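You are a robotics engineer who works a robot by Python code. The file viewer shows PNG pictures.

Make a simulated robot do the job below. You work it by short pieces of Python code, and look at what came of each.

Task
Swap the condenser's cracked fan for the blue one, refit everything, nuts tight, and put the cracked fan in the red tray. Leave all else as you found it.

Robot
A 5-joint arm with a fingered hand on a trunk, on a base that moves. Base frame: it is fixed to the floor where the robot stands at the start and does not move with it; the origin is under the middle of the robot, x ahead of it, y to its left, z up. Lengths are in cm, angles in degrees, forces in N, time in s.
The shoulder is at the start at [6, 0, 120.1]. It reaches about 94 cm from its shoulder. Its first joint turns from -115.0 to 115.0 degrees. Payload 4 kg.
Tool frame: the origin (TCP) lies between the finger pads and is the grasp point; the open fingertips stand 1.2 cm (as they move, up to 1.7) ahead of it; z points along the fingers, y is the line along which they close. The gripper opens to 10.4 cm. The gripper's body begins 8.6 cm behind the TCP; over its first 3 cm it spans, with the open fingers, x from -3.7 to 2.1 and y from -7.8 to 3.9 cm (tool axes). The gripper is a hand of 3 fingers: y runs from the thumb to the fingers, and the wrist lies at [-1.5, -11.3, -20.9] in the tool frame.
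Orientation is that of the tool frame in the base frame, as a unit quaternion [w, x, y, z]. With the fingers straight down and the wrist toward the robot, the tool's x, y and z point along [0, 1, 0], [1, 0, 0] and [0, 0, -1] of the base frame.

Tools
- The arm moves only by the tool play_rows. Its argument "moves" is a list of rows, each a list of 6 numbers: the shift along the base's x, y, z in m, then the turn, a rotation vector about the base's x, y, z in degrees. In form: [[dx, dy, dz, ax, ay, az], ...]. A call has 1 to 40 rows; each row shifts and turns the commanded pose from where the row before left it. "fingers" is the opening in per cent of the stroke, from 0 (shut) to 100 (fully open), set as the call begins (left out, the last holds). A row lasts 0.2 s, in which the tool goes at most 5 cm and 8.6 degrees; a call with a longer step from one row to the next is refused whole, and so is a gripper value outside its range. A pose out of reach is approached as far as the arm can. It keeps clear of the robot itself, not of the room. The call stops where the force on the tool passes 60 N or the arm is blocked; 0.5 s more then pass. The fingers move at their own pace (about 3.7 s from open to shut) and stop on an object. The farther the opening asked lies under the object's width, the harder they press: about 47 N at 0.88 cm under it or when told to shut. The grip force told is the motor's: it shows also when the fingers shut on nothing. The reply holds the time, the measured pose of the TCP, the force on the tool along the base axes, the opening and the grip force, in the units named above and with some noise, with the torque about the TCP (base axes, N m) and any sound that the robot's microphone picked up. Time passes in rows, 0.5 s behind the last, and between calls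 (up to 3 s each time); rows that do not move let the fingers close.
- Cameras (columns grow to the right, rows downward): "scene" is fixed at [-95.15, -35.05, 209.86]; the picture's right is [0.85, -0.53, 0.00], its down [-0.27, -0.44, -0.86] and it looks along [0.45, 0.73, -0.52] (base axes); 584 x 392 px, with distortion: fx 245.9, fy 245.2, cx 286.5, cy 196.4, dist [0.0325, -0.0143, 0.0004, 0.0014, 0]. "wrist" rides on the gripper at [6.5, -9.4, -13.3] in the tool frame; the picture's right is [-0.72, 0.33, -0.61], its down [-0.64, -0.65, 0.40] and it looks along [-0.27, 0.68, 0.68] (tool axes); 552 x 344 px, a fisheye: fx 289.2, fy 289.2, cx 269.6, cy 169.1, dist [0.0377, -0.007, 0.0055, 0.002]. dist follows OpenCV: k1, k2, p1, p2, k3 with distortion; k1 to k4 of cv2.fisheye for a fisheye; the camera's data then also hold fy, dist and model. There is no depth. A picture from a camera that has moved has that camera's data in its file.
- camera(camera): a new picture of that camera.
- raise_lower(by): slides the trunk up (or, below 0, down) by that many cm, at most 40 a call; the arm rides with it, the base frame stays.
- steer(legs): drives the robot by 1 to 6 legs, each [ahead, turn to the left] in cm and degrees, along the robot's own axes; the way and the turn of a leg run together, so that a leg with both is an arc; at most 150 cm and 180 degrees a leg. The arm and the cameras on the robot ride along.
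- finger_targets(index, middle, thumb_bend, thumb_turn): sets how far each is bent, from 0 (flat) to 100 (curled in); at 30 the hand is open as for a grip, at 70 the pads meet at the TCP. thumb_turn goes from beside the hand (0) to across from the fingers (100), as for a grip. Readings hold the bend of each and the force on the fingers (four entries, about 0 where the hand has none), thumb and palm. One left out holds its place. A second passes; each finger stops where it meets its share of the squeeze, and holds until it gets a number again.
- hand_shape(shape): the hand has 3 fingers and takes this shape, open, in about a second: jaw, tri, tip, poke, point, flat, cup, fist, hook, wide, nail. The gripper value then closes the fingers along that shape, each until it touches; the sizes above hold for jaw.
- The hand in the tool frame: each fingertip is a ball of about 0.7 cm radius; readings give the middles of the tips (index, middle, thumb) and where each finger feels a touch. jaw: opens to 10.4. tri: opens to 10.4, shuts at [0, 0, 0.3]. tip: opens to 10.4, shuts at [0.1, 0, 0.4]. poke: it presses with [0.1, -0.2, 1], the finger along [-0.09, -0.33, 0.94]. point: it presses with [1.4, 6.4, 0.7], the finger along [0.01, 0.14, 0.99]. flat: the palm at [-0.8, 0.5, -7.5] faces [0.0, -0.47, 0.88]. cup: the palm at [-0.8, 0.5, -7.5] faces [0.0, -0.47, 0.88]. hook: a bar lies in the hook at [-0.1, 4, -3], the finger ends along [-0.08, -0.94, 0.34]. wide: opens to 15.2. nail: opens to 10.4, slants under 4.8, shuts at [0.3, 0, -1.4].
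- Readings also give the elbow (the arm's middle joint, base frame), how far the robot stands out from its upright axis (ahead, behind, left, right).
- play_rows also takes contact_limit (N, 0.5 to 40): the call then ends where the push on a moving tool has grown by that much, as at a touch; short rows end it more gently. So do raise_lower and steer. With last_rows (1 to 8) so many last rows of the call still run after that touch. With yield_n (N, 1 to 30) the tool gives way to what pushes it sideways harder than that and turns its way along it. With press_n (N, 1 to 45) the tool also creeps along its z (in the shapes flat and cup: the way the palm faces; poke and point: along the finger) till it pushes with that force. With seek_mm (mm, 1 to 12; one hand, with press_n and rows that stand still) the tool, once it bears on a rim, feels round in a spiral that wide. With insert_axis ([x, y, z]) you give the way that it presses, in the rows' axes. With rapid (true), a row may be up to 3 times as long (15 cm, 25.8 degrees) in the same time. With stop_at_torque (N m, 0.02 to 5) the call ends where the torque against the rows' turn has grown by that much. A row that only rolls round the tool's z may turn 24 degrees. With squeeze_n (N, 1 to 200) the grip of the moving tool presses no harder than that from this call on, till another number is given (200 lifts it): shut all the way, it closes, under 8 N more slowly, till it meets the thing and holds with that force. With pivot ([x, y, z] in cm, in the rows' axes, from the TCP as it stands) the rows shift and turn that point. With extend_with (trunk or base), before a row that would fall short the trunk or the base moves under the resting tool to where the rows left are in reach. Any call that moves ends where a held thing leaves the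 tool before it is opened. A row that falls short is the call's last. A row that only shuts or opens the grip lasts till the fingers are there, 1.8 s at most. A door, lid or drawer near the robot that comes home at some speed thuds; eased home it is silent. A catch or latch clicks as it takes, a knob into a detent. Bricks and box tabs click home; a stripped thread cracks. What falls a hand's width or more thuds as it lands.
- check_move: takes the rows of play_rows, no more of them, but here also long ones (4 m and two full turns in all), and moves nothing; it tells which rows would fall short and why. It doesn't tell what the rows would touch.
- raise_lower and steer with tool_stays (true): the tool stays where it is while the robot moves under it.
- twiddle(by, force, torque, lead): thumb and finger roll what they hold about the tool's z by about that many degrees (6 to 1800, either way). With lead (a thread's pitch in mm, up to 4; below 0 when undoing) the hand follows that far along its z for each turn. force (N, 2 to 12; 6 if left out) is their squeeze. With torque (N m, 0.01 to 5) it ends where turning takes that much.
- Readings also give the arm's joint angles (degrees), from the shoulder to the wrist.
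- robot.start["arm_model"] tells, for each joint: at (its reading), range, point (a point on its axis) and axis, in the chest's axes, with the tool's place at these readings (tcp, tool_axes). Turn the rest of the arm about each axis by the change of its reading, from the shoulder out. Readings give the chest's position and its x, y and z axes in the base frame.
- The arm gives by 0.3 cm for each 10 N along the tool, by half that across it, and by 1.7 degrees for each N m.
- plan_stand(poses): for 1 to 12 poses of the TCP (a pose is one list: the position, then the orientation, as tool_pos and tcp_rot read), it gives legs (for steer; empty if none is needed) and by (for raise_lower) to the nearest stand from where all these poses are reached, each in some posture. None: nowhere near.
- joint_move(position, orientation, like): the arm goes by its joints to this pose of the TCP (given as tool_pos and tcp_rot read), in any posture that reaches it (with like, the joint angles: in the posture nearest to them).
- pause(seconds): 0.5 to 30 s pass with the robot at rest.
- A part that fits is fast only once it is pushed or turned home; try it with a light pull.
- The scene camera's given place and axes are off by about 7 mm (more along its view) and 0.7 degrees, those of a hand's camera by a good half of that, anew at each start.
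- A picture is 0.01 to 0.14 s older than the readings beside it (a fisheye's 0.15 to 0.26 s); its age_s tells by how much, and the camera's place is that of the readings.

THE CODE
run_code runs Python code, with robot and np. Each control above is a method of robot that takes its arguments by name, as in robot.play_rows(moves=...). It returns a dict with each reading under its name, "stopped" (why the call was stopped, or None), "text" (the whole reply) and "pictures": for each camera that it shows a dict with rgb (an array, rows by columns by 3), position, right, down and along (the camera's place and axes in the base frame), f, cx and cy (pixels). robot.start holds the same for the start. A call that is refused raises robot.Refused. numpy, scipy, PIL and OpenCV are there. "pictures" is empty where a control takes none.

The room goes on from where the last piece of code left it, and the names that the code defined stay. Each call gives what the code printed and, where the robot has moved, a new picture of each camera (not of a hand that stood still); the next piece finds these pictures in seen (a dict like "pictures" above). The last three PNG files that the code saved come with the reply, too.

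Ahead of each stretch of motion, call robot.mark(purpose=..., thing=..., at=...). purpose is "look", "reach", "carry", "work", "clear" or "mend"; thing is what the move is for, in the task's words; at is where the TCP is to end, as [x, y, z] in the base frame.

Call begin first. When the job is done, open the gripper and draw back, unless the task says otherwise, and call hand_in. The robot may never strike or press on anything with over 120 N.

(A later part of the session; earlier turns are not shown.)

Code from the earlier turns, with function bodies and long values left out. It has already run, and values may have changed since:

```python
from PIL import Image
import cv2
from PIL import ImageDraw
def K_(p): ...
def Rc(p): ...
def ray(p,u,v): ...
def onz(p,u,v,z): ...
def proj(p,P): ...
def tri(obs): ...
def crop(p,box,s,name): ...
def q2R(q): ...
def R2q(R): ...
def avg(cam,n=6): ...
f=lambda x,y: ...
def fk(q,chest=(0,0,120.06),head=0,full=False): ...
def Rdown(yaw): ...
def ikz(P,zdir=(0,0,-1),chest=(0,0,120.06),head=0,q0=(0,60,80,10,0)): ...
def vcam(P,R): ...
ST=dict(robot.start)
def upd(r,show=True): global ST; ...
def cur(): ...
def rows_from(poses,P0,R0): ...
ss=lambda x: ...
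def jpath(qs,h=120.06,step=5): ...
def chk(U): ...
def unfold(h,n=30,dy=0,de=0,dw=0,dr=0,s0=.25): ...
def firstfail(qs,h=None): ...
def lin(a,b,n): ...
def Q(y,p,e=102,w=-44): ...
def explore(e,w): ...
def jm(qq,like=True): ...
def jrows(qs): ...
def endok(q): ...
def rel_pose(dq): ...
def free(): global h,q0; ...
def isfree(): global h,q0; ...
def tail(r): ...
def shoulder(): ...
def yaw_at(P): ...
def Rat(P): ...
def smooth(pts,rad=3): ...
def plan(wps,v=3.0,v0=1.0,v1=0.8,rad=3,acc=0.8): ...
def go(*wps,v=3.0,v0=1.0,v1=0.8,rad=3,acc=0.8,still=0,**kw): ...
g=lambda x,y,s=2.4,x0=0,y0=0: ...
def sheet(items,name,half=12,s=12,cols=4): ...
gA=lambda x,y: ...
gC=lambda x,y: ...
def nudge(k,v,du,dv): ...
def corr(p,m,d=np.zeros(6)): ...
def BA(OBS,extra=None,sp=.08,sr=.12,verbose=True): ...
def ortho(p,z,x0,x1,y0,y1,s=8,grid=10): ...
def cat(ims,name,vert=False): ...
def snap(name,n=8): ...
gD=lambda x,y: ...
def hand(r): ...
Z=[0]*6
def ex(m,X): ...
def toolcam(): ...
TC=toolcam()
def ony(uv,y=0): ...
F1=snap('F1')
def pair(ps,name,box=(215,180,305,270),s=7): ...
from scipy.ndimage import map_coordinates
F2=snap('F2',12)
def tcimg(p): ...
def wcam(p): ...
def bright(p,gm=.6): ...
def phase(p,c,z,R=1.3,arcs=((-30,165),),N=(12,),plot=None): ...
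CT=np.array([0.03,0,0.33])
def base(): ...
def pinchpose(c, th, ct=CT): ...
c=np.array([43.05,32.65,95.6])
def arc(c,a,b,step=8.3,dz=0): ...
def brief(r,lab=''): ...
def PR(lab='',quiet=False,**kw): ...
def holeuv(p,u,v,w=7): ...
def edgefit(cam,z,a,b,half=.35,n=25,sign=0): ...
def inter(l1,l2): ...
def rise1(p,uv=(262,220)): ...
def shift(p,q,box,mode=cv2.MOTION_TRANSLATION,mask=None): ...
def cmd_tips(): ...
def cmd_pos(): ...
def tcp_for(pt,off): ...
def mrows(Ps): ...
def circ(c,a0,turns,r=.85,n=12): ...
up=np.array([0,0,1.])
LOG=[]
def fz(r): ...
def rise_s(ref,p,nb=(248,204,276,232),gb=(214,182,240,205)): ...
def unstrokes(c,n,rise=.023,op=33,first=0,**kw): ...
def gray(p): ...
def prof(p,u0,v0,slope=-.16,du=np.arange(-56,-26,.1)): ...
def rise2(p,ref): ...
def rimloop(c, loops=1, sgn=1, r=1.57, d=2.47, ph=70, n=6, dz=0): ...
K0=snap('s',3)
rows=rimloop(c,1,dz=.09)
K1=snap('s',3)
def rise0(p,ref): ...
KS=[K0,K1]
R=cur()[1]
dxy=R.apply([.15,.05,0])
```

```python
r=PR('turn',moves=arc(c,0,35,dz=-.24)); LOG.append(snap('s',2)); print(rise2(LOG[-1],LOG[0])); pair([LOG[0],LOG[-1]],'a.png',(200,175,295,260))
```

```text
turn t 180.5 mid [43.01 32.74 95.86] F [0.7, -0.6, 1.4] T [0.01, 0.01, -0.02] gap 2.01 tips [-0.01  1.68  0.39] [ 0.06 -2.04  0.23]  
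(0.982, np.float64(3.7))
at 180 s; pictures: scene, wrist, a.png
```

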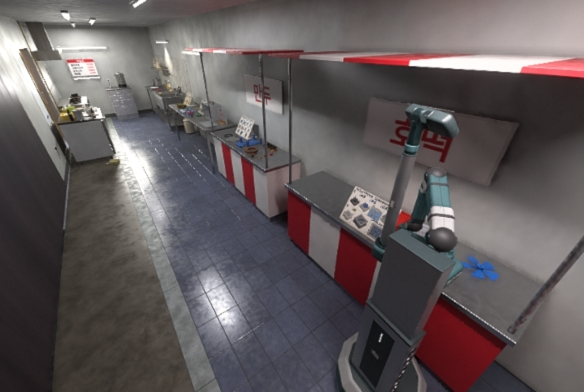

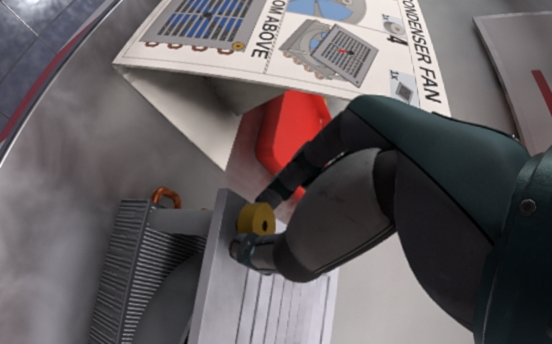

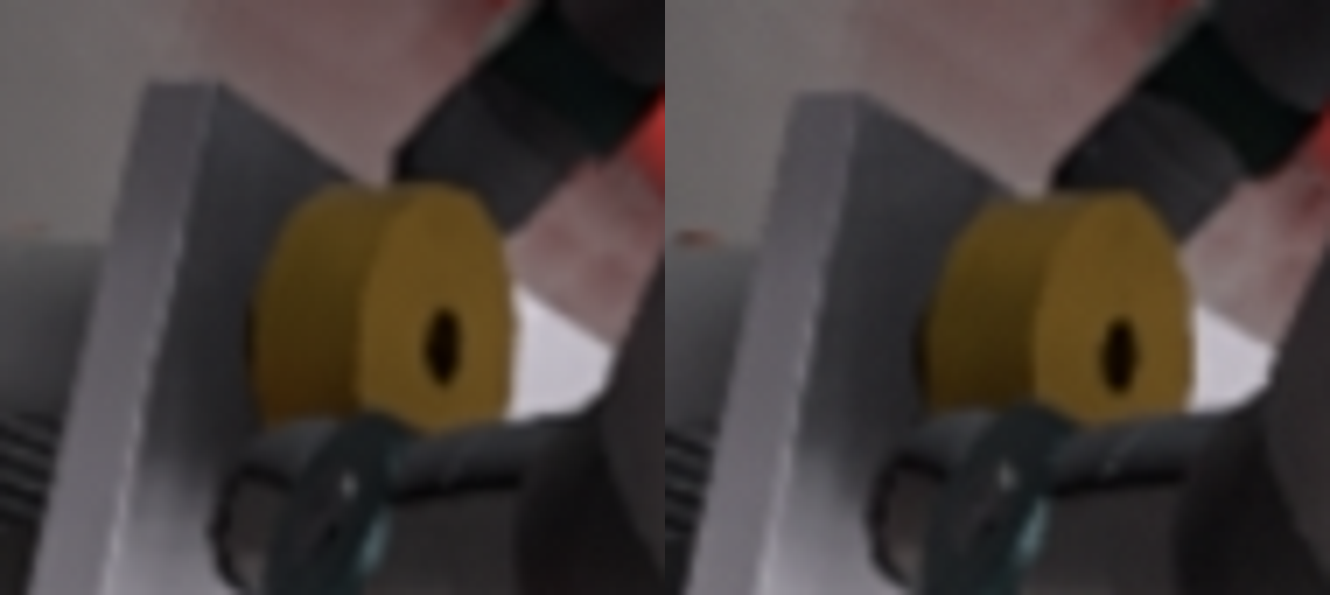

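```python
PR('upright',moves=[Z]+arc(c,35,0),fingers=33)
def recentre(rows,target):
    P0=cmd_pos(); d=np.array(mrows([P0,np.array(target)])[0]); rows=[list(r) for r in rows]; rows[0]=(np.array(rows[0])+d).tolist(); return rows
def nutview(p,ref):
    u=holeuv(p,262,219); m=rise0(p,ref); print('  rise',m,'hole',np.round(u,1)); return m
PR('roll',moves=recentre(rimloop(c,2,r=1.5,dz=.12),tcp_for([43.03,32.66,95.98],CT))); KS.append(snap('s',3)); m=nutview(KS[-1],F2)
if m[0]>.9 and np.abs(m[1]).max()<5:
    PR('roll',moves=rimloop(c,2,r=1.5,dz=.12)); KS.append(snap('s',3)); m=nutview(KS[-1],F2)
pair(KS[-2:],'a.png',(200,175,295,260))
```

```text
upright t 183.1 mid [43.   32.94 95.89] F [0.0, -0.3, 0.5] T [0.02, 0.0, 0.0] gap 3.4 tips [0.03 2.55 0.4 ] [-0.04 -2.51  0.22]  
roll t 191.3 mid [43.01 32.63 95.9 ] F [-0.4, 0.1, -1.1] T [-0.03, -0.01, 0.01] gap 3.49 tips [0.04 2.35 0.41] [ 0.09 -2.49  0.3 ]  
  rise (0.923, array([-2.39, -3.66]), 0.244) hole [260. 216.]
roll t 199.5 mid [42.97 32.48 95.86] F [-0.1, 0.6, -0.2] T [-0.03, 0.01, 0.01] gap 3.21 tips [0.04 2.35 0.41] [ 0.09 -2.49  0.3 ]  
  rise (0.937, array([-1.8 , -1.99]), 0.213) hole [260.5 217.5]
at 200 s; pictures: scene, wrist, a.png
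```

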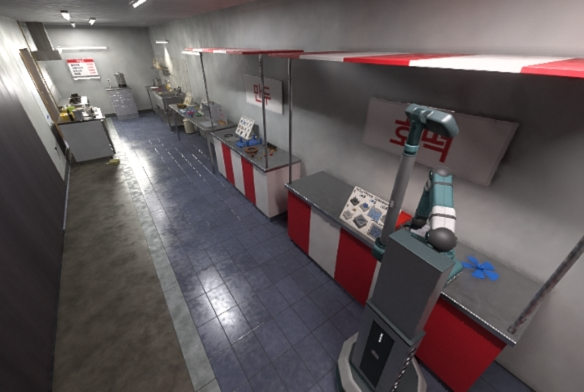

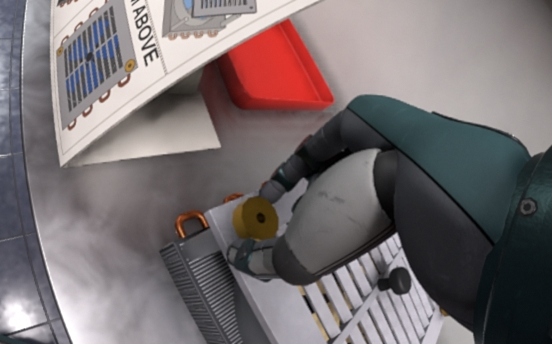

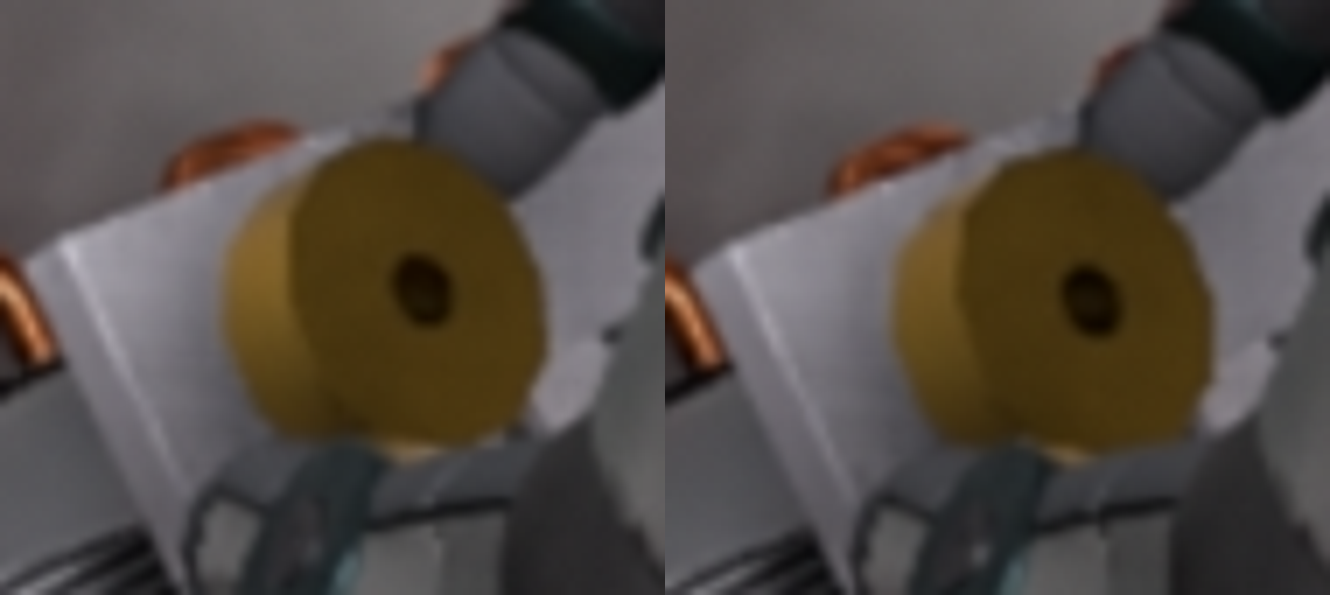

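```python
print(cmd_pos())
r=PR('pinch',moves=recentre([Z]*4,tcp_for([43.03,32.70,95.88],CT)),fingers=0,squeeze_n=10)
r=PR('pull',moves=[[0,0,.0025,0,0,0]]+[Z]*3)
KS.append(snap('s',3)); print(rise0(KS[-1],F1)); pair(KS[-2:],'a.png',(200,175,295,260))
```

```text
[43.07 32.61 96.36]
pinch t 200.8 mid [42.99 32.64 95.89] F [1.01, 1.11, 0.33] T [0.04, 0.0, -0.04] gap 2.24 tips [0.02 1.83 0.41] [ 0.08 -1.98  0.26]  
pull t 201.9 mid [42.96 32.64 96.08] F [1.94, 1.17, -1.35] T [0.04, 0.01, 0.0] gap 2.21 tips [0.02 1.83 0.41] [-0.04 -1.9   0.32]  
(0.942, array([2.99, 0.34]), 0.394)
at 202 s; pictures: scene, wrist, a.png
```

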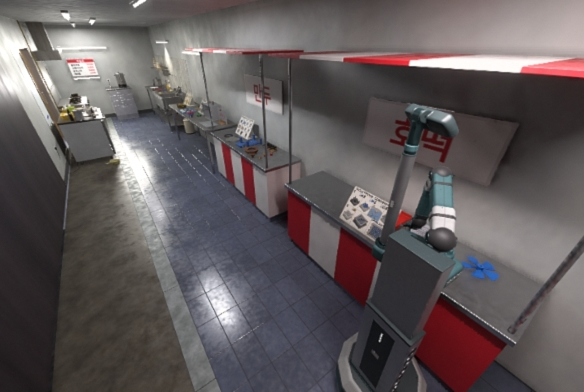

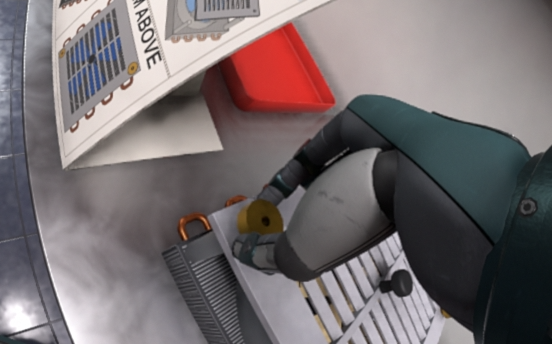

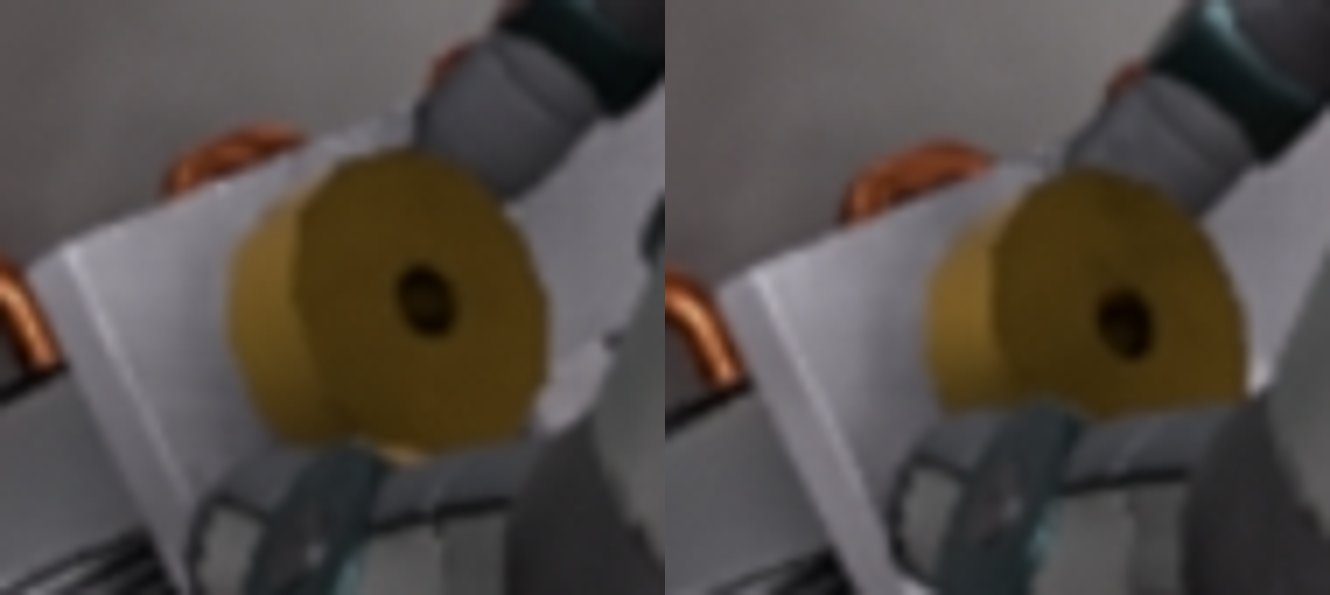

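```python
def plan(wps,v=3.0,v0=1.0,v1=0.8,rad=3,acc=0.8):
    P0=cmd_pos(); C=smooth([P0]+list(wps),rad)
    s=np.r_[0,np.cumsum(np.linalg.norm(np.diff(C,axis=0),axis=1))]; L=s[-1]
    g_=np.linspace(0,L,400); vel=np.minimum(v,np.minimum(np.sqrt(v0**2+2*acc*g_),np.sqrt(v1**2+2*acc*(L-g_))))
    tt=np.r_[0,np.cumsum(np.diff(g_)/vel[1:])]; n=max(1,int(np.ceil(tt[-1])))
    sv=np.interp(np.linspace(0,tt[-1],n+1)[1:],tt,g_)
    return mrows([P0]+list(np.array([np.interp(sv,s,C[:,k]) for k in range(3)]).T))
def go(*wps,v=3.0,v0=1.0,v1=0.8,rad=3,acc=0.8,still=0,pre=0,lab='go',**kw):
    r=PR(lab,moves=[Z]*pre+plan(wps,v,v0,v1,rad,acc)+[Z]*still,**kw); tail(r); return r
SP1=np.array([39.5,3.5])
robot.mark(purpose='carry',thing='near grille nut',at=[39.5,3.5,83.2])
P0=cmd_pos(); print(P0)
go(P0+[.08,.05,.4],P0+[.08,.05,2.6],v=.8,v0=.3,acc=.3,still=2)
L0=snap('L0',4); pair([KS[-1],L0],'a.png',(190,175,295,265),6)
```

```text
[43.02 32.68 96.43]
go t 203.2 mid [43.16 32.72 98.58] F [0.33, -0.31, -0.82] T [-0.01, 0.0, -0.01] gap 2.2 tips [0.02 1.83 0.41] [-0.04 -1.9   0.32]  
   ['mean force: [0.33, -0.31, -0.82]', 'touch: [[0.08, 1.27, 0.44], -, [-0.13, -1.32, 0.28]]', 'joint angles: [-39.6, 49.6, 0.0, 120.7, 0.0, -27.6, 0.0]', 'stops so far: 1']
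at 203 s; pictures: scene, wrist, a.png
```

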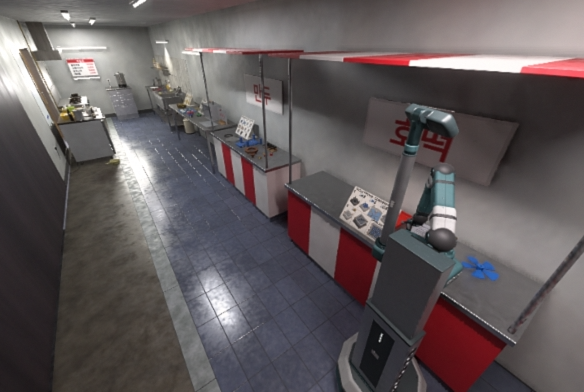

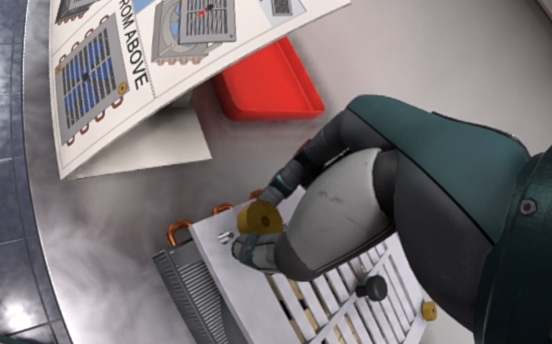

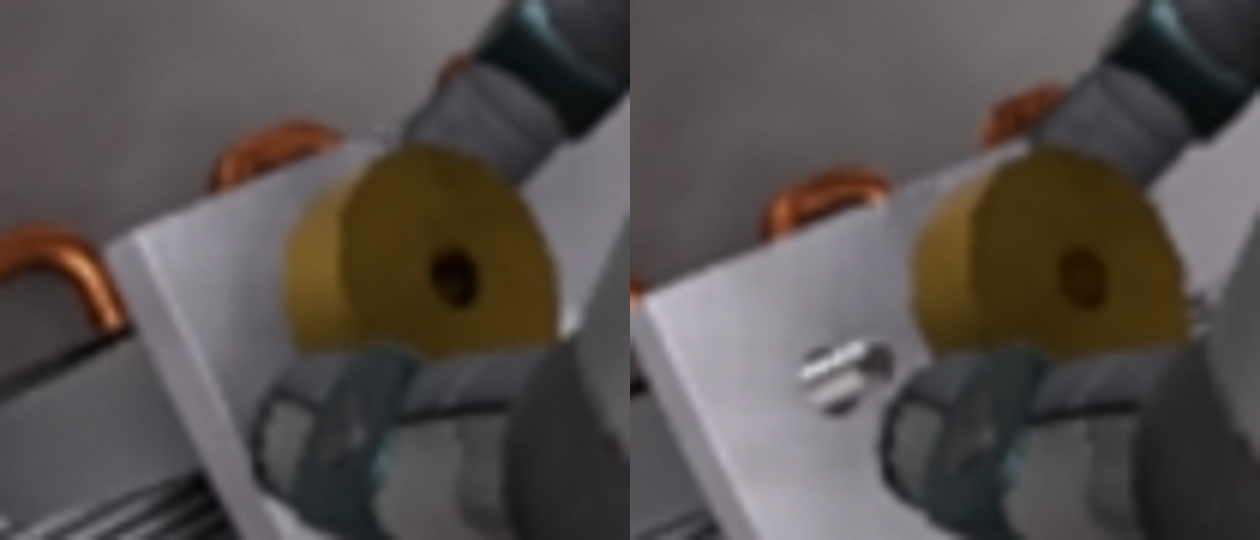

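```python
go((40.5,14,99.5),(39.5,3.5,97),(39.5,3.5,84.5),v=4,rad=6)
r=go((39.5,3.5,82.8),v=.25,v0=.25,v1=.2,contact_limit=2.5); hand(r)
M0=snap('M0',3); pair([L0,M0],'a.png',(190,175,295,265),6)
```

```text
go t 206.5 mid [39.61  3.64 84.08] F [0.2, 0.7, -0.3] T [0.0, -0.03, -0.03] gap 2.17 tips [0.02 1.83 0.41] [ 0.06 -1.9   0.31]  
   ['touch: [[0.16, 1.29, 0.45], -, [0.0, -1.41, 0.29]]', 'joint angles: [-3.5, 76.9, 0.0, 128.2, 0.0, -62.2, 0.0]', 'stops so far: 1']
go t 208.4 mid [39.41  3.53 82.77] F [-0.3, -0.5, 1.0] T [-0.02, -0.03, 0.01] gap 2.18 tips [-0.01  1.68  0.42] [ 0.05 -1.85  0.23] stopped in row 7: the force on the tool changed by as much as was asked; the commanded pose now lies on the row's line, as far along as the tool got 
   ['touch: [[0.17, 1.44, 0.47], -, [-0.13, -1.41, 0.33]]', 'joint angles: [-3.4, 79.2, 0.0, 126.0, 0.0, -62.5, -0.1]', 'stops so far: 1', "stopped in row 7: the force on the tool changed by as much as was asked; the commanded pose now lies on the row's line, as far along as the tool got"]
   tips [-0.01, 1.68, 0.42] [0.05, -1.85, 0.23] ff [10.5, 0.0, 0.1, 0.1, 9.4, 0.0] Ftool [-0.48 -0.33 -1.  ]
at 208 s; pictures: scene, wrist, a.png
```

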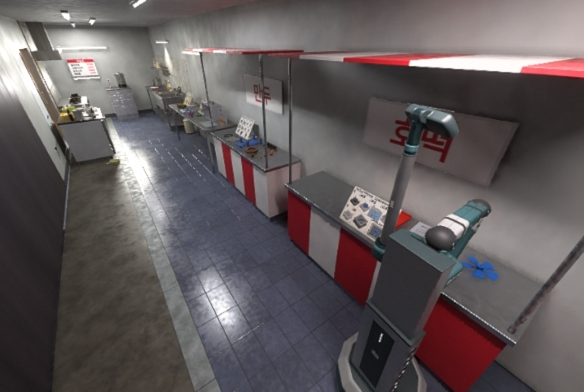

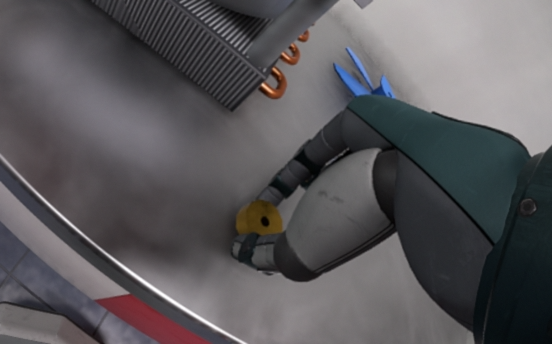

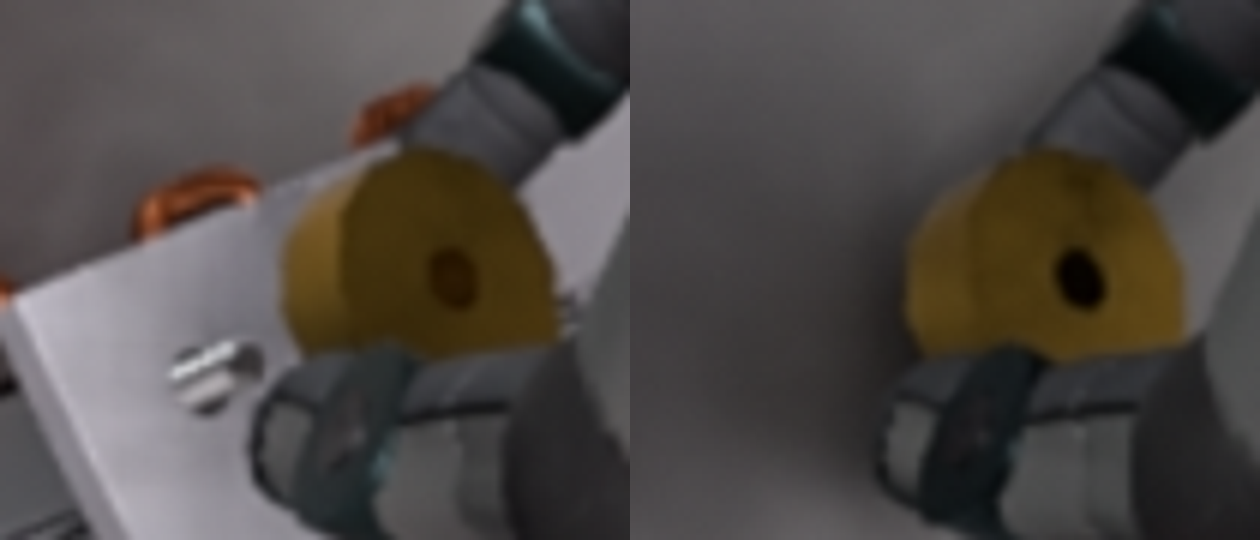

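```python
robot.mark(purpose='clear',thing='near grille nut',at=[39.5,3.5,86])
PR('open',moves=[Z],fingers=35); M1=snap('M1',3); PK1=cmd_pos(); print(PK1)
robot.mark(purpose='reach',thing='far grille nut',at=[68.7,14,96])
go((39.5,3.5,101.5),(68.66,13.95,101.5),(68.66,13.95,99),v=4,v0=.6,rad=7,still=2)
N_=snap('N',6); pair([M1,N_],'a.png',(190,175,295,265),6)
```

```text
open t 209.7 mid [39.61  3.52 82.75] F [0.17, -0.04, 0.77] T [-0.01, 0.03, -0.01] gap 3.93 tips [0.   2.78 0.42] [-0.01 -2.57  0.31]  
[39.48  3.51 83.23]
go t 210.4 mid [39.55  3.39 84.53] F [-0.6, 0.2, 1.1] T [0.0, 0.0, -0.04] gap 3.66 tips [-0.01  2.57  0.33] [-0.1  -2.81  0.29] stopped in row 2: the held thing left the tool; the commanded pose is now the measured one 
   ['joint angles: [-3.4, 76.5, 0.0, 128.5, 0.0, -62.2, -0.1]', 'stops so far: 1', 'stopped in row 2: the held thing left the tool; the commanded pose is now the measured one']
at 210 s; pictures: scene, wrist, a.png
```

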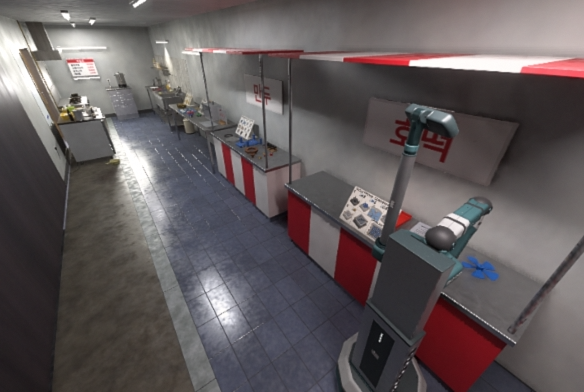

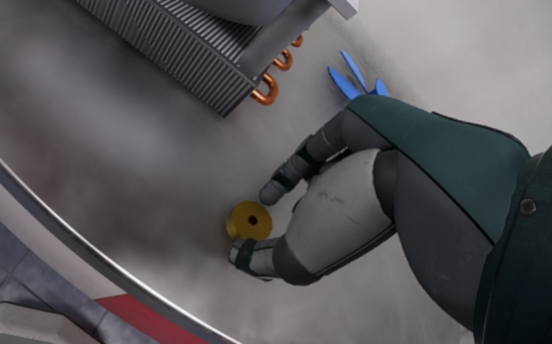

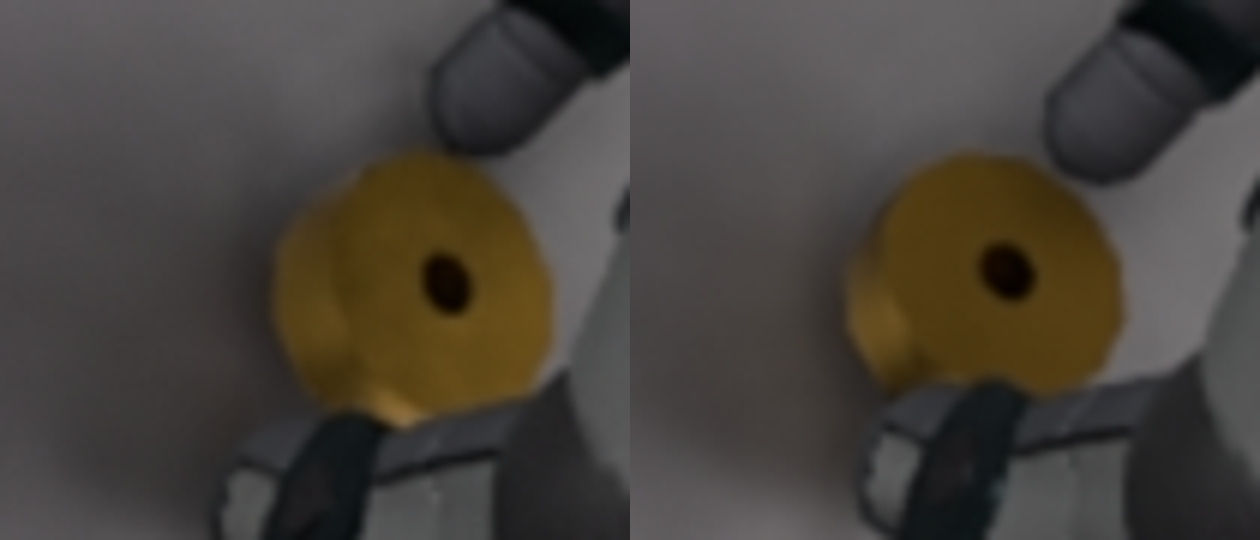

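```python
N2_=snap('N2',8)
def drawnut(p,top,axis=(0,0,1),R=1.32,H=1.2,box=(215,185,295,255),s=8,col='cyan'):
    cam=wcam(p); im=Image.fromarray(bright(p,.7)['rgb']).crop(box).resize(((box[2]-box[0])*s,(box[3]-box[1])*s),Image.BICUBIC); d=ImageDraw.Draw(im)
    a=np.array(axis,float);a/=np.linalg.norm(a); e1=np.cross(a,[1,0,0]);e1/=np.linalg.norm(e1);e2=np.cross(a,e1)
    t=np.linspace(0,2*np.pi,37)[:,None]
    for rr,hh in ((R,0),(R,H),(.3,0)):
        for u,v in (proj(cam,np.array(top)-a*hh+rr*(np.cos(t)*e1+np.sin(t)*e2))+.5-box[:2])*s: d.point((u,v),fill=col); d.point((u+1,v),fill=col)
    return im
tops=[onz(wcam(p),*holeuv(p,*uv),83.5) for p,uv in((M0,(264,221)),(M1,(264,221)),(N2_,(252,220)))]; print(tops)
cat([drawnut(M1,tops[1]),drawnut(N2_,tops[2])],'a.png')
```

```text
[array([39.36,  3.45, 83.5 ]), array([39.3 ,  3.45, 83.5 ]), array([40.29,  3.37, 83.5 ])]
at 210 s; pictures: a.png
```

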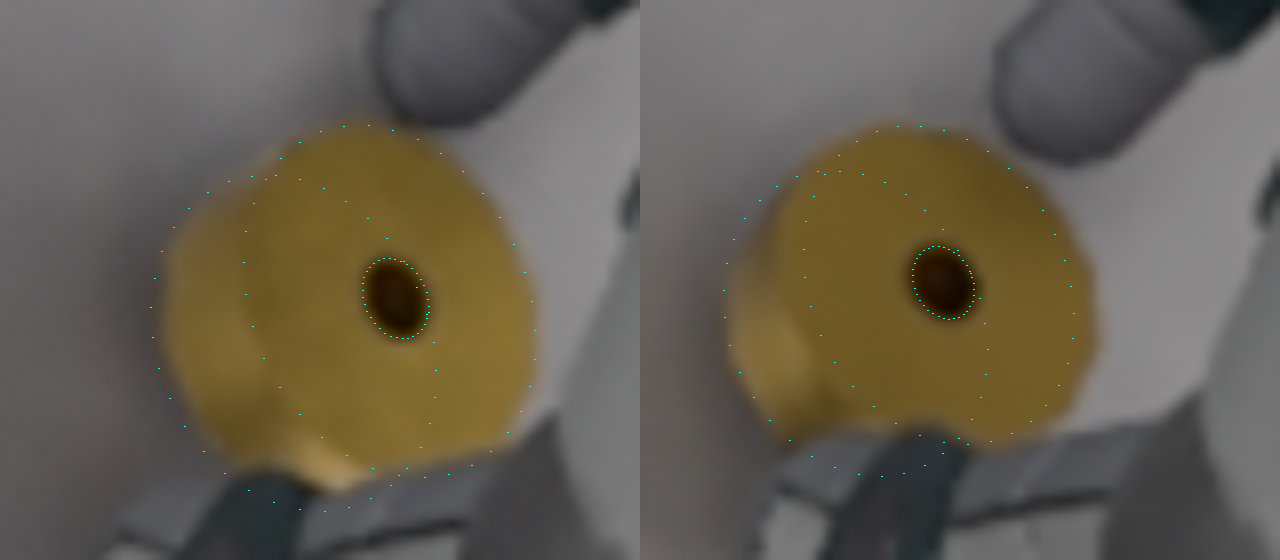

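```python
r=upd(robot.pause(seconds=.5)); tail(r); hand(r)
N3_=snap('N3',8); t3=onz(wcam(N3_),*holeuv(N3_,251,222),83.5); print(t3,N3_['age_s'])
cat([drawnut(N2_,tops[2]),drawnut(N3_,t3)],'a.png')
```

```text
t 210.9 pos [39.68, 3.46, 84.84] F [-0.7, -0.9, 0.4] T [0.0, -0.01, 0.0] gap 3.8 g 0.0 stop None
   ['mean force: [-0.14, -0.05, -0.16]', 'joint angles: [-3.4, 76.4, 0.0, 128.5, 0.0, -62.2, -0.1]', 'stops so far: 1']
   tips [-0.01, 2.57, 0.33] [-0.02, -2.71, 0.28] ff [0.1, 0.1, 0.0, 0.0, 0.1, 0.1] Ftool [-0.04 -0.14  0.16]
[39.68  3.23 83.5 ] 0.207
at 211 s; pictures: scene, wrist, a.png
```

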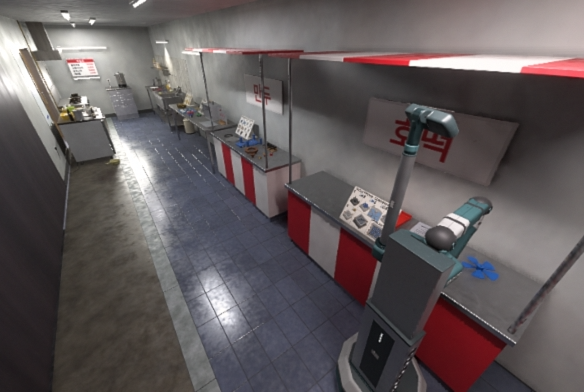

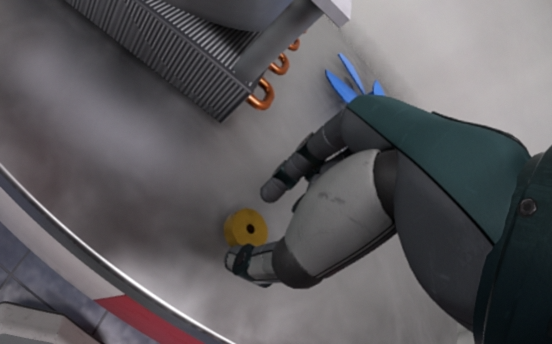

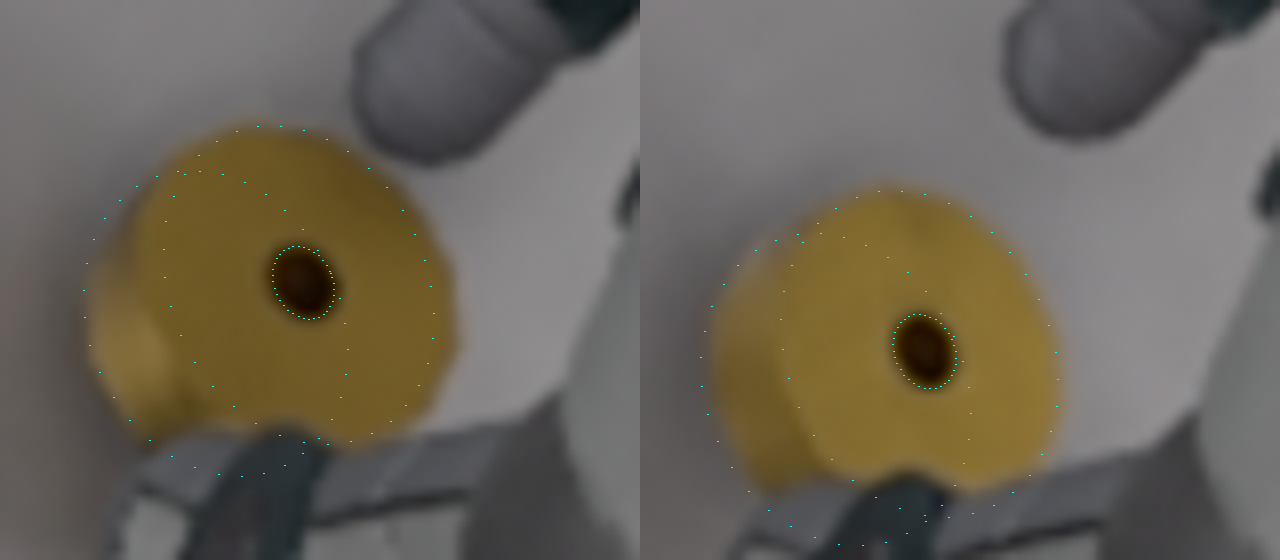

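```python
SP1=t3[:2].copy()
go((39.7,3.5,101.5),(68.66,13.95,101.5),(68.66,13.95,99),v=4,v0=.8,rad=7,still=2,fingers=37)
N_=snap('N',6); crop(N_,(60,100,400,344),3.6,'a.png')
```

```text
go t 214.3 mid [68.6  13.98 98.63] F [0.41, 0.19, -0.41] T [-0.01, 0.01, 0.01] gap 3.94 tips [0.04 2.66 0.41] [ 0.01 -2.83  0.31]  
   ['mean force: [0.41, 0.19, -0.41]', 'joint angles: [-11.2, 60.6, 0.0, 88.6, 0.0, -6.3, -0.1]', 'stops so far: 1']
at 214 s; pictures: scene, wrist, a.png
```

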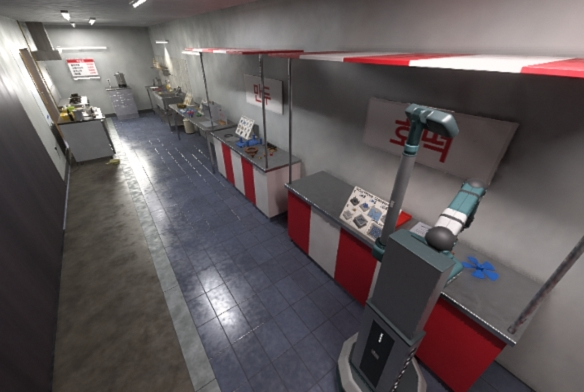

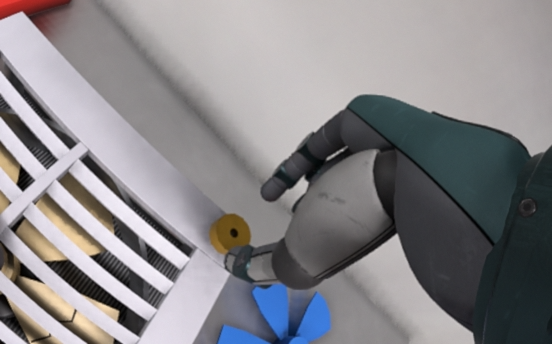

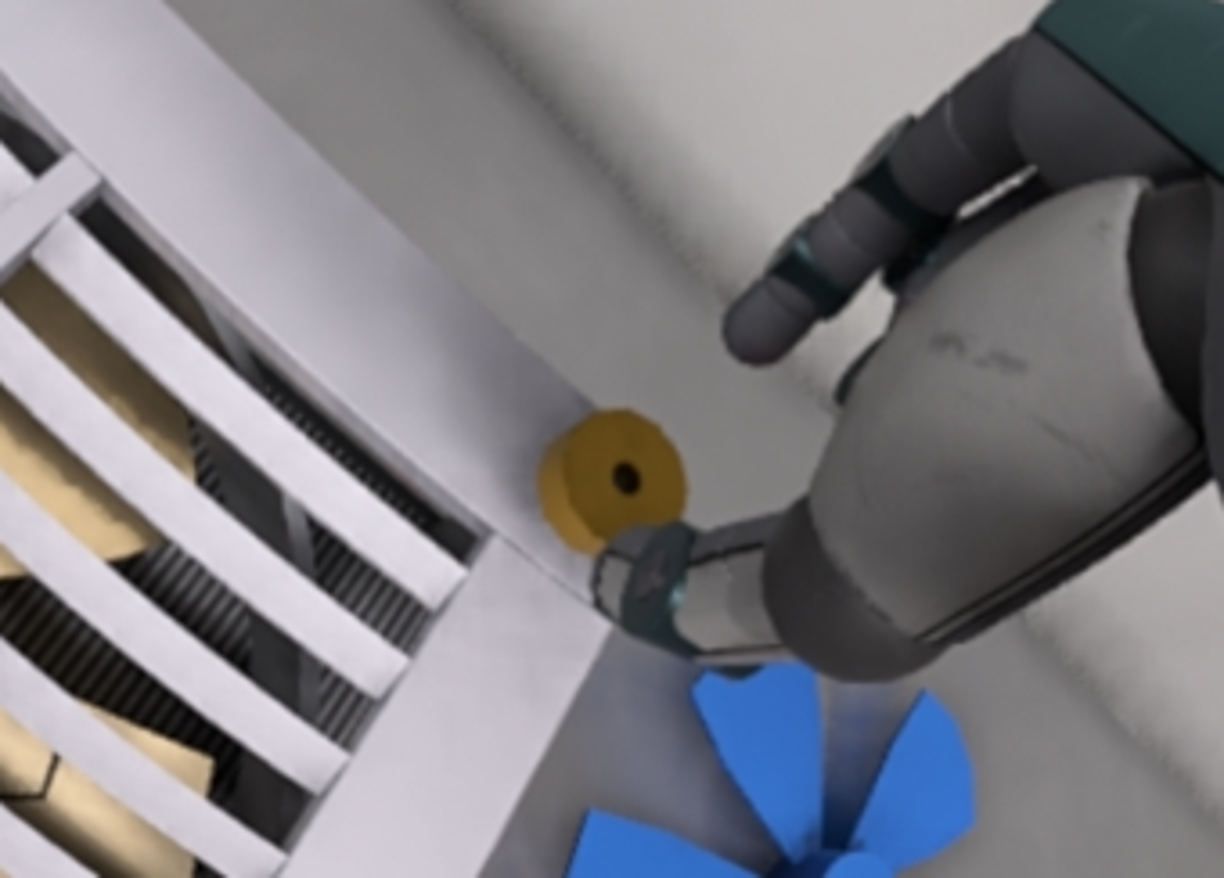

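```python
u=holeuv(N_,233.4,232.7,6); n2=onz(wcam(N_),*u,96.19); print(u,n2)
c2=np.array([n2[0],n2[1],95.62])
def blend(c,a,b,dpos,n=None,ct=CT):
    # rows from pinch angle a at c-dpos to angle b at c
    dpos=np.array(dpos,float); n=n or max(int(np.ceil(abs(b-a)/5.5)),int(np.ceil(np.linalg.norm(dpos)/1.0)),1)
    U=[pinchpose(np.array(c)-dpos*(1-s),a+(b-a)*s,ct)[:2] for s in np.linspace(0,1,n+1)]
    return rows_from(U[1:],*U[0])
robot.mark(purpose='reach',thing='far grille nut',at=[float(c2[0]),float(c2[1]),95.95])
P0=cmd_pos(); m0=P0+Rat(P0).apply(CT)
PR('down',moves=blend(c2,0,-33,c2-m0),fingers=35)
robot.mark(purpose='work',thing='far grille nut',at=[float(c2[0]),float(c2[1]),96.2])
r=PR('pinch',moves=[Z],fingers=0,squeeze_n=20); hand(r)
O0=snap('s',3)
for a in (-33,-29,-25):
    r=PR('turn',moves=arc(c2,a,a+4,3))
O1=snap('s',3); pair([O0,O1],'a.png',(200,175,295,260))
```

```text
(np.float64(233.63984774441397), np.float64(232.5569687296969)) [68.56 14.   96.19]
down t 216.1 mid [68.38 14.02 95.6 ] F [-0.7, 0.0, 1.0] T [-0.02, 0.01, -0.03] gap 3.77 tips [0.01 2.5  0.35] [ 0.07 -2.57  0.31]  
pinch t 217.8 mid [68.53 13.95 95.58] F [0.06, 0.16, 0.45] T [0.02, 0.0, -0.02] gap 2.26 tips [0.01 1.91 0.41] [-0.01 -1.67  0.32]  
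   tips [0.01, 1.91, 0.41] [-0.01, -1.67, 0.32] ff [7.2, 0.1, 0.0, 0.0, 7.3, 0.0] Ftool [ 0.36 -0.   -0.32]
turn t 218.6 mid [68.64 13.8  95.6 ] F [0.5, -0.5, -1.1] T [-0.02, 0.0, -0.05] gap 2.36 tips [0.01 1.91 0.41] [ 0.   -1.73  0.18]  
turn t 219.4 mid [68.6  13.8  95.59] F [3.5, -1.3, 0.2] T [0.02, -0.05, -0.03] gap 2.44 tips [0.01 1.91 0.41] [ 0.   -1.73  0.18]  
turn t 220.3 mid [68.58 13.81 95.61] F [2.1, -2.3, 0.1] T [-0.01, -0.01, 0.0] gap 2.32 tips [0.01 1.91 0.41] [-0.01 -1.77  0.2 ]
at 220 s; pictures: scene, wrist, a.png
```

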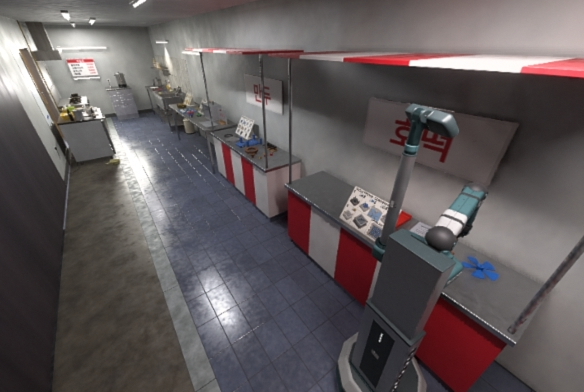

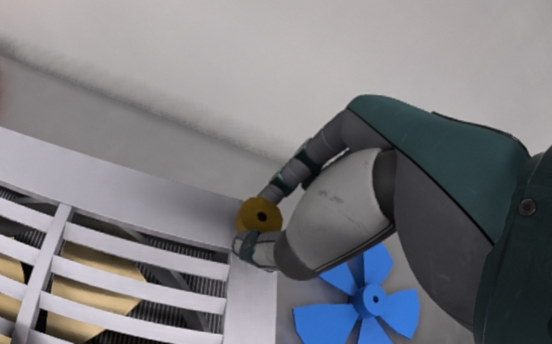

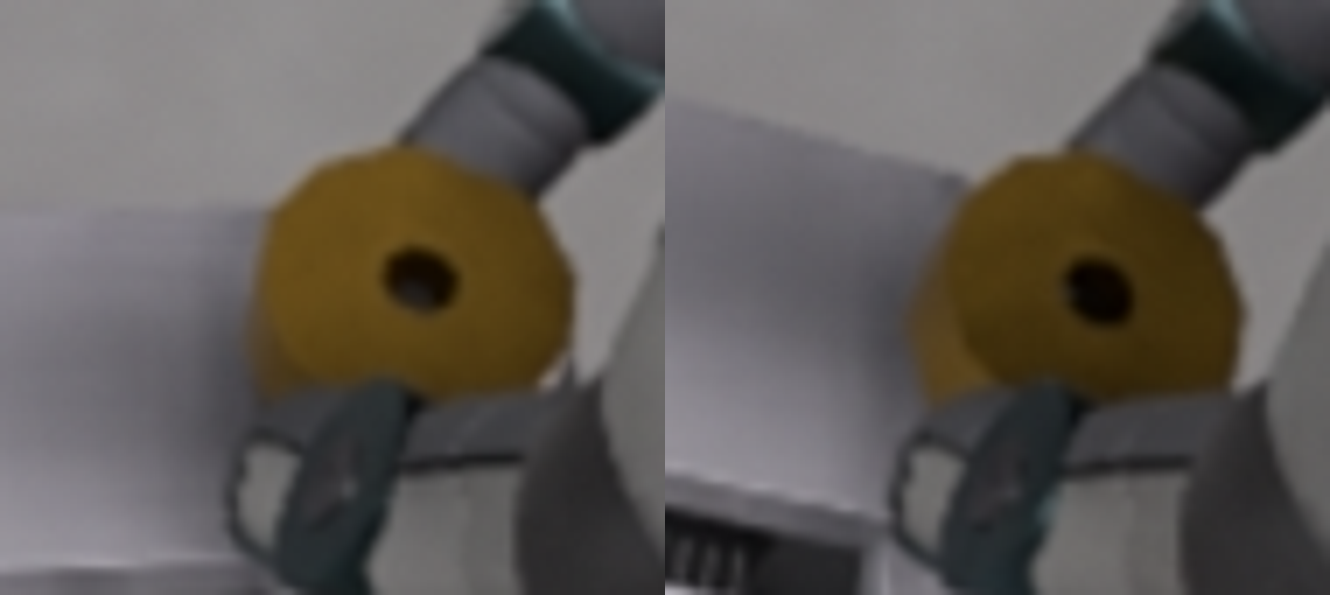

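```python
r=PR('turn',moves=arc(c2,-21,0)+[Z]*2,squeeze_n=10)
print(cmd_pos())
c2=np.array([68.65,13.9,95.68])
PR('open',moves=recentre([Z],tcp_for(c2,CT)),fingers=33)
O2=snap('s',3); OS=[O2]
def rise_g(p,ref,gb):
    try:
        a=shift(ref,p,(238,202,280,232)); b=shift(ref,p,gb); d=a[1]-b[1]
    except cv2.error: return 0,np.zeros(2),0
    return a[0],a[1],round(float(d@[10.4,-4.7]/130.3),3)
for k in range(4):
    PR('roll',moves=recentre(rimloop(c2,2,r=1.52),tcp_for(c2+up*min(.08*k+.03,.25),CT)),fingers=33); OS.append(snap('s',2)); m=rise_g(OS[-1],O2,(190,222,218,255)); print('   ',m)
    if m[0]<.88 or np.abs(m[1]).max()>6 or ST['stopped']: break
pair([O2,OS[-1]],'a.png',(185,175,295,270),6)
```

```text
turn t 222.0 mid [68.6  13.99 95.61] F [-0.42, -1.03, 0.33] T [0.03, 0.06, -0.03] gap 2.38 tips [0.01 1.91 0.41] [ 0.04 -1.83  0.24]  
[68.52 14.02 95.93]
open t 222.7 mid [68.62 13.88 95.7 ] F [-0.6, -0.2, 0.8] T [-0.01, 0.01, 0.01] gap 3.04 tips [0.01 2.26 0.4 ] [ 0.01 -2.22  0.25]  
roll t 230.9 mid [68.66 13.88 95.77] F [-0.5, -0.4, -0.2] T [0.02, 0.01, 0.01] gap 3.34 tips [-0.1   2.41  0.34] [-0.02 -2.42  0.37]  
    (0.859, array([-2.35, -1.56]), 0.088)
at 231 s; pictures: scene, wrist, a.png
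```

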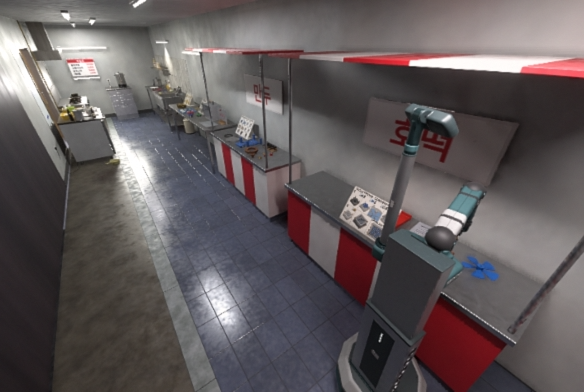

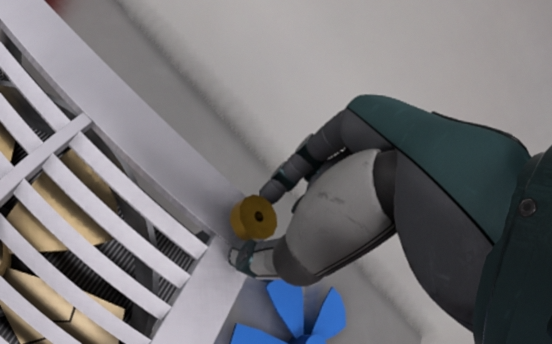

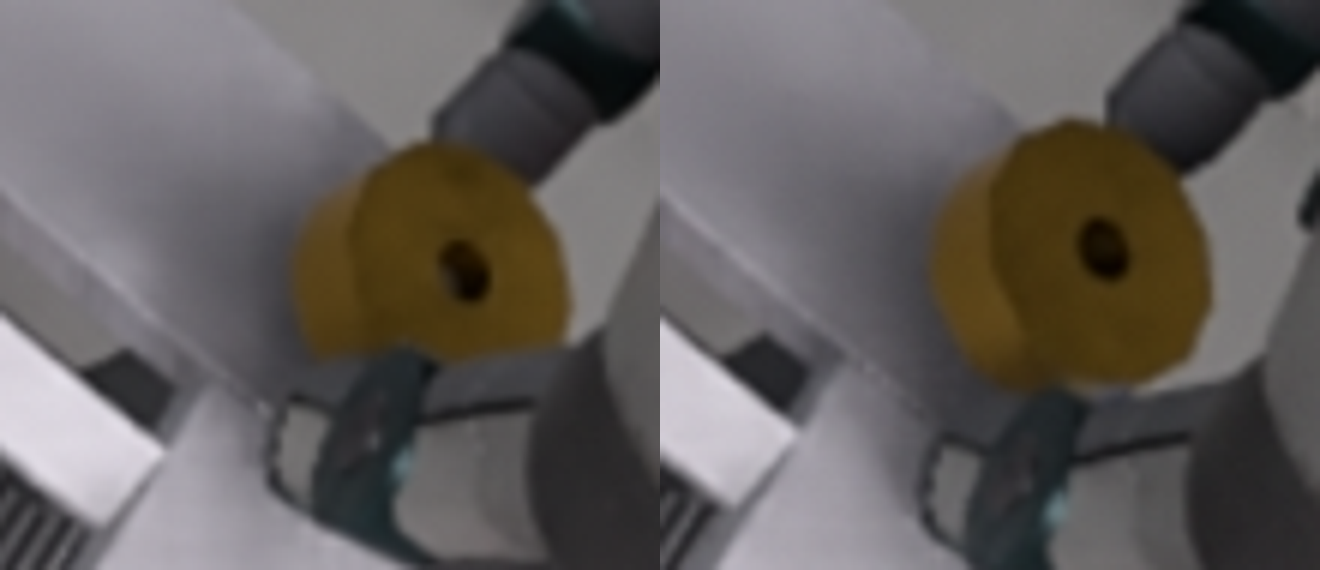

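```python
def rise_g(p,ref,gb):
    try:
        a=np.array(holeuv(p,260,218))-holeuv(ref,260,218); b=shift(ref,p,gb); d=a-b[1]
    except Exception: return 0,np.zeros(2),0
    return b[0],a,round(float(d@[10.4,-4.7]/130.3),3)
for k in range(1,4):
    PR('roll',moves=recentre(rimloop(c2,2,r=1.52),tcp_for(c2+up*min(.08*k+.03,.25),CT)),fingers=33); OS.append(snap('s',2)); m=rise_g(OS[-1],OS[1],(186,220,214,253)); print('   ',m)
    if m[0]<.88 or np.abs(m[1]).max()>6 or ST['stopped']: break
else:
    r=PR('pinch',moves=recentre([Z]*3,tcp_for(c2+[0,.05,.2],CT)),fingers=0,squeeze_n=10)
    r=PR('pull',moves=[[0,0,.003,0,0,0]]+[Z]*3)
    OS.append(snap('s',2)); print(rise_g(OS[-1],OS[1],(186,220,214,253)))
pair(OS[-2:],'a.png',(185,175,295,270),6)
```

```text
roll t 239.2 mid [68.5  13.81 95.79] F [0.4, -0.4, -0.6] T [0.0, -0.01, 0.0] gap 3.19 tips [-0.1   2.41  0.34] [-0.07 -2.51  0.34]  
    (0.996, array([0.4 , 2.06]), 0.058)
roll t 247.4 mid [68.69 13.81 95.9 ] F [-0.9, 0.3, -1.1] T [0.02, -0.01, -0.01] gap 3.52 tips [-0.1   2.41  0.34] [-0.07 -2.51  0.34]  
    (0.987, array([0.45, 2.61]), 0.188)
roll t 255.6 mid [68.45 13.61 95.96] F [0.3, 0.2, 0.2] T [-0.03, 0.01, -0.01] gap 3.31 tips [-0.1   2.41  0.34] [-0.07 -2.51  0.34]  
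    (0.997, array([ 1.06, -1.64]), 0.182)
pinch t 257.2 mid [68.61 13.82 95.94] F [-0.14, -0.05, 0.56] T [-0.03, 0.0, 0.0] gap 2.14 tips [-0.04  1.89  0.43] [ 0.05 -1.78  0.3 ]  
pull t 258.1 mid [68.72 13.89 96.13] F [0.31, -0.16, -0.47] T [0.01, -0.03, 0.02] gap 2.11 tips [-0.04  1.89  0.43] [ 0.05 -1.78  0.3 ]  
(0.988, array([2.04, 1.42]), 0.304)
at 258 s; pictures: scene, wrist, a.png
```

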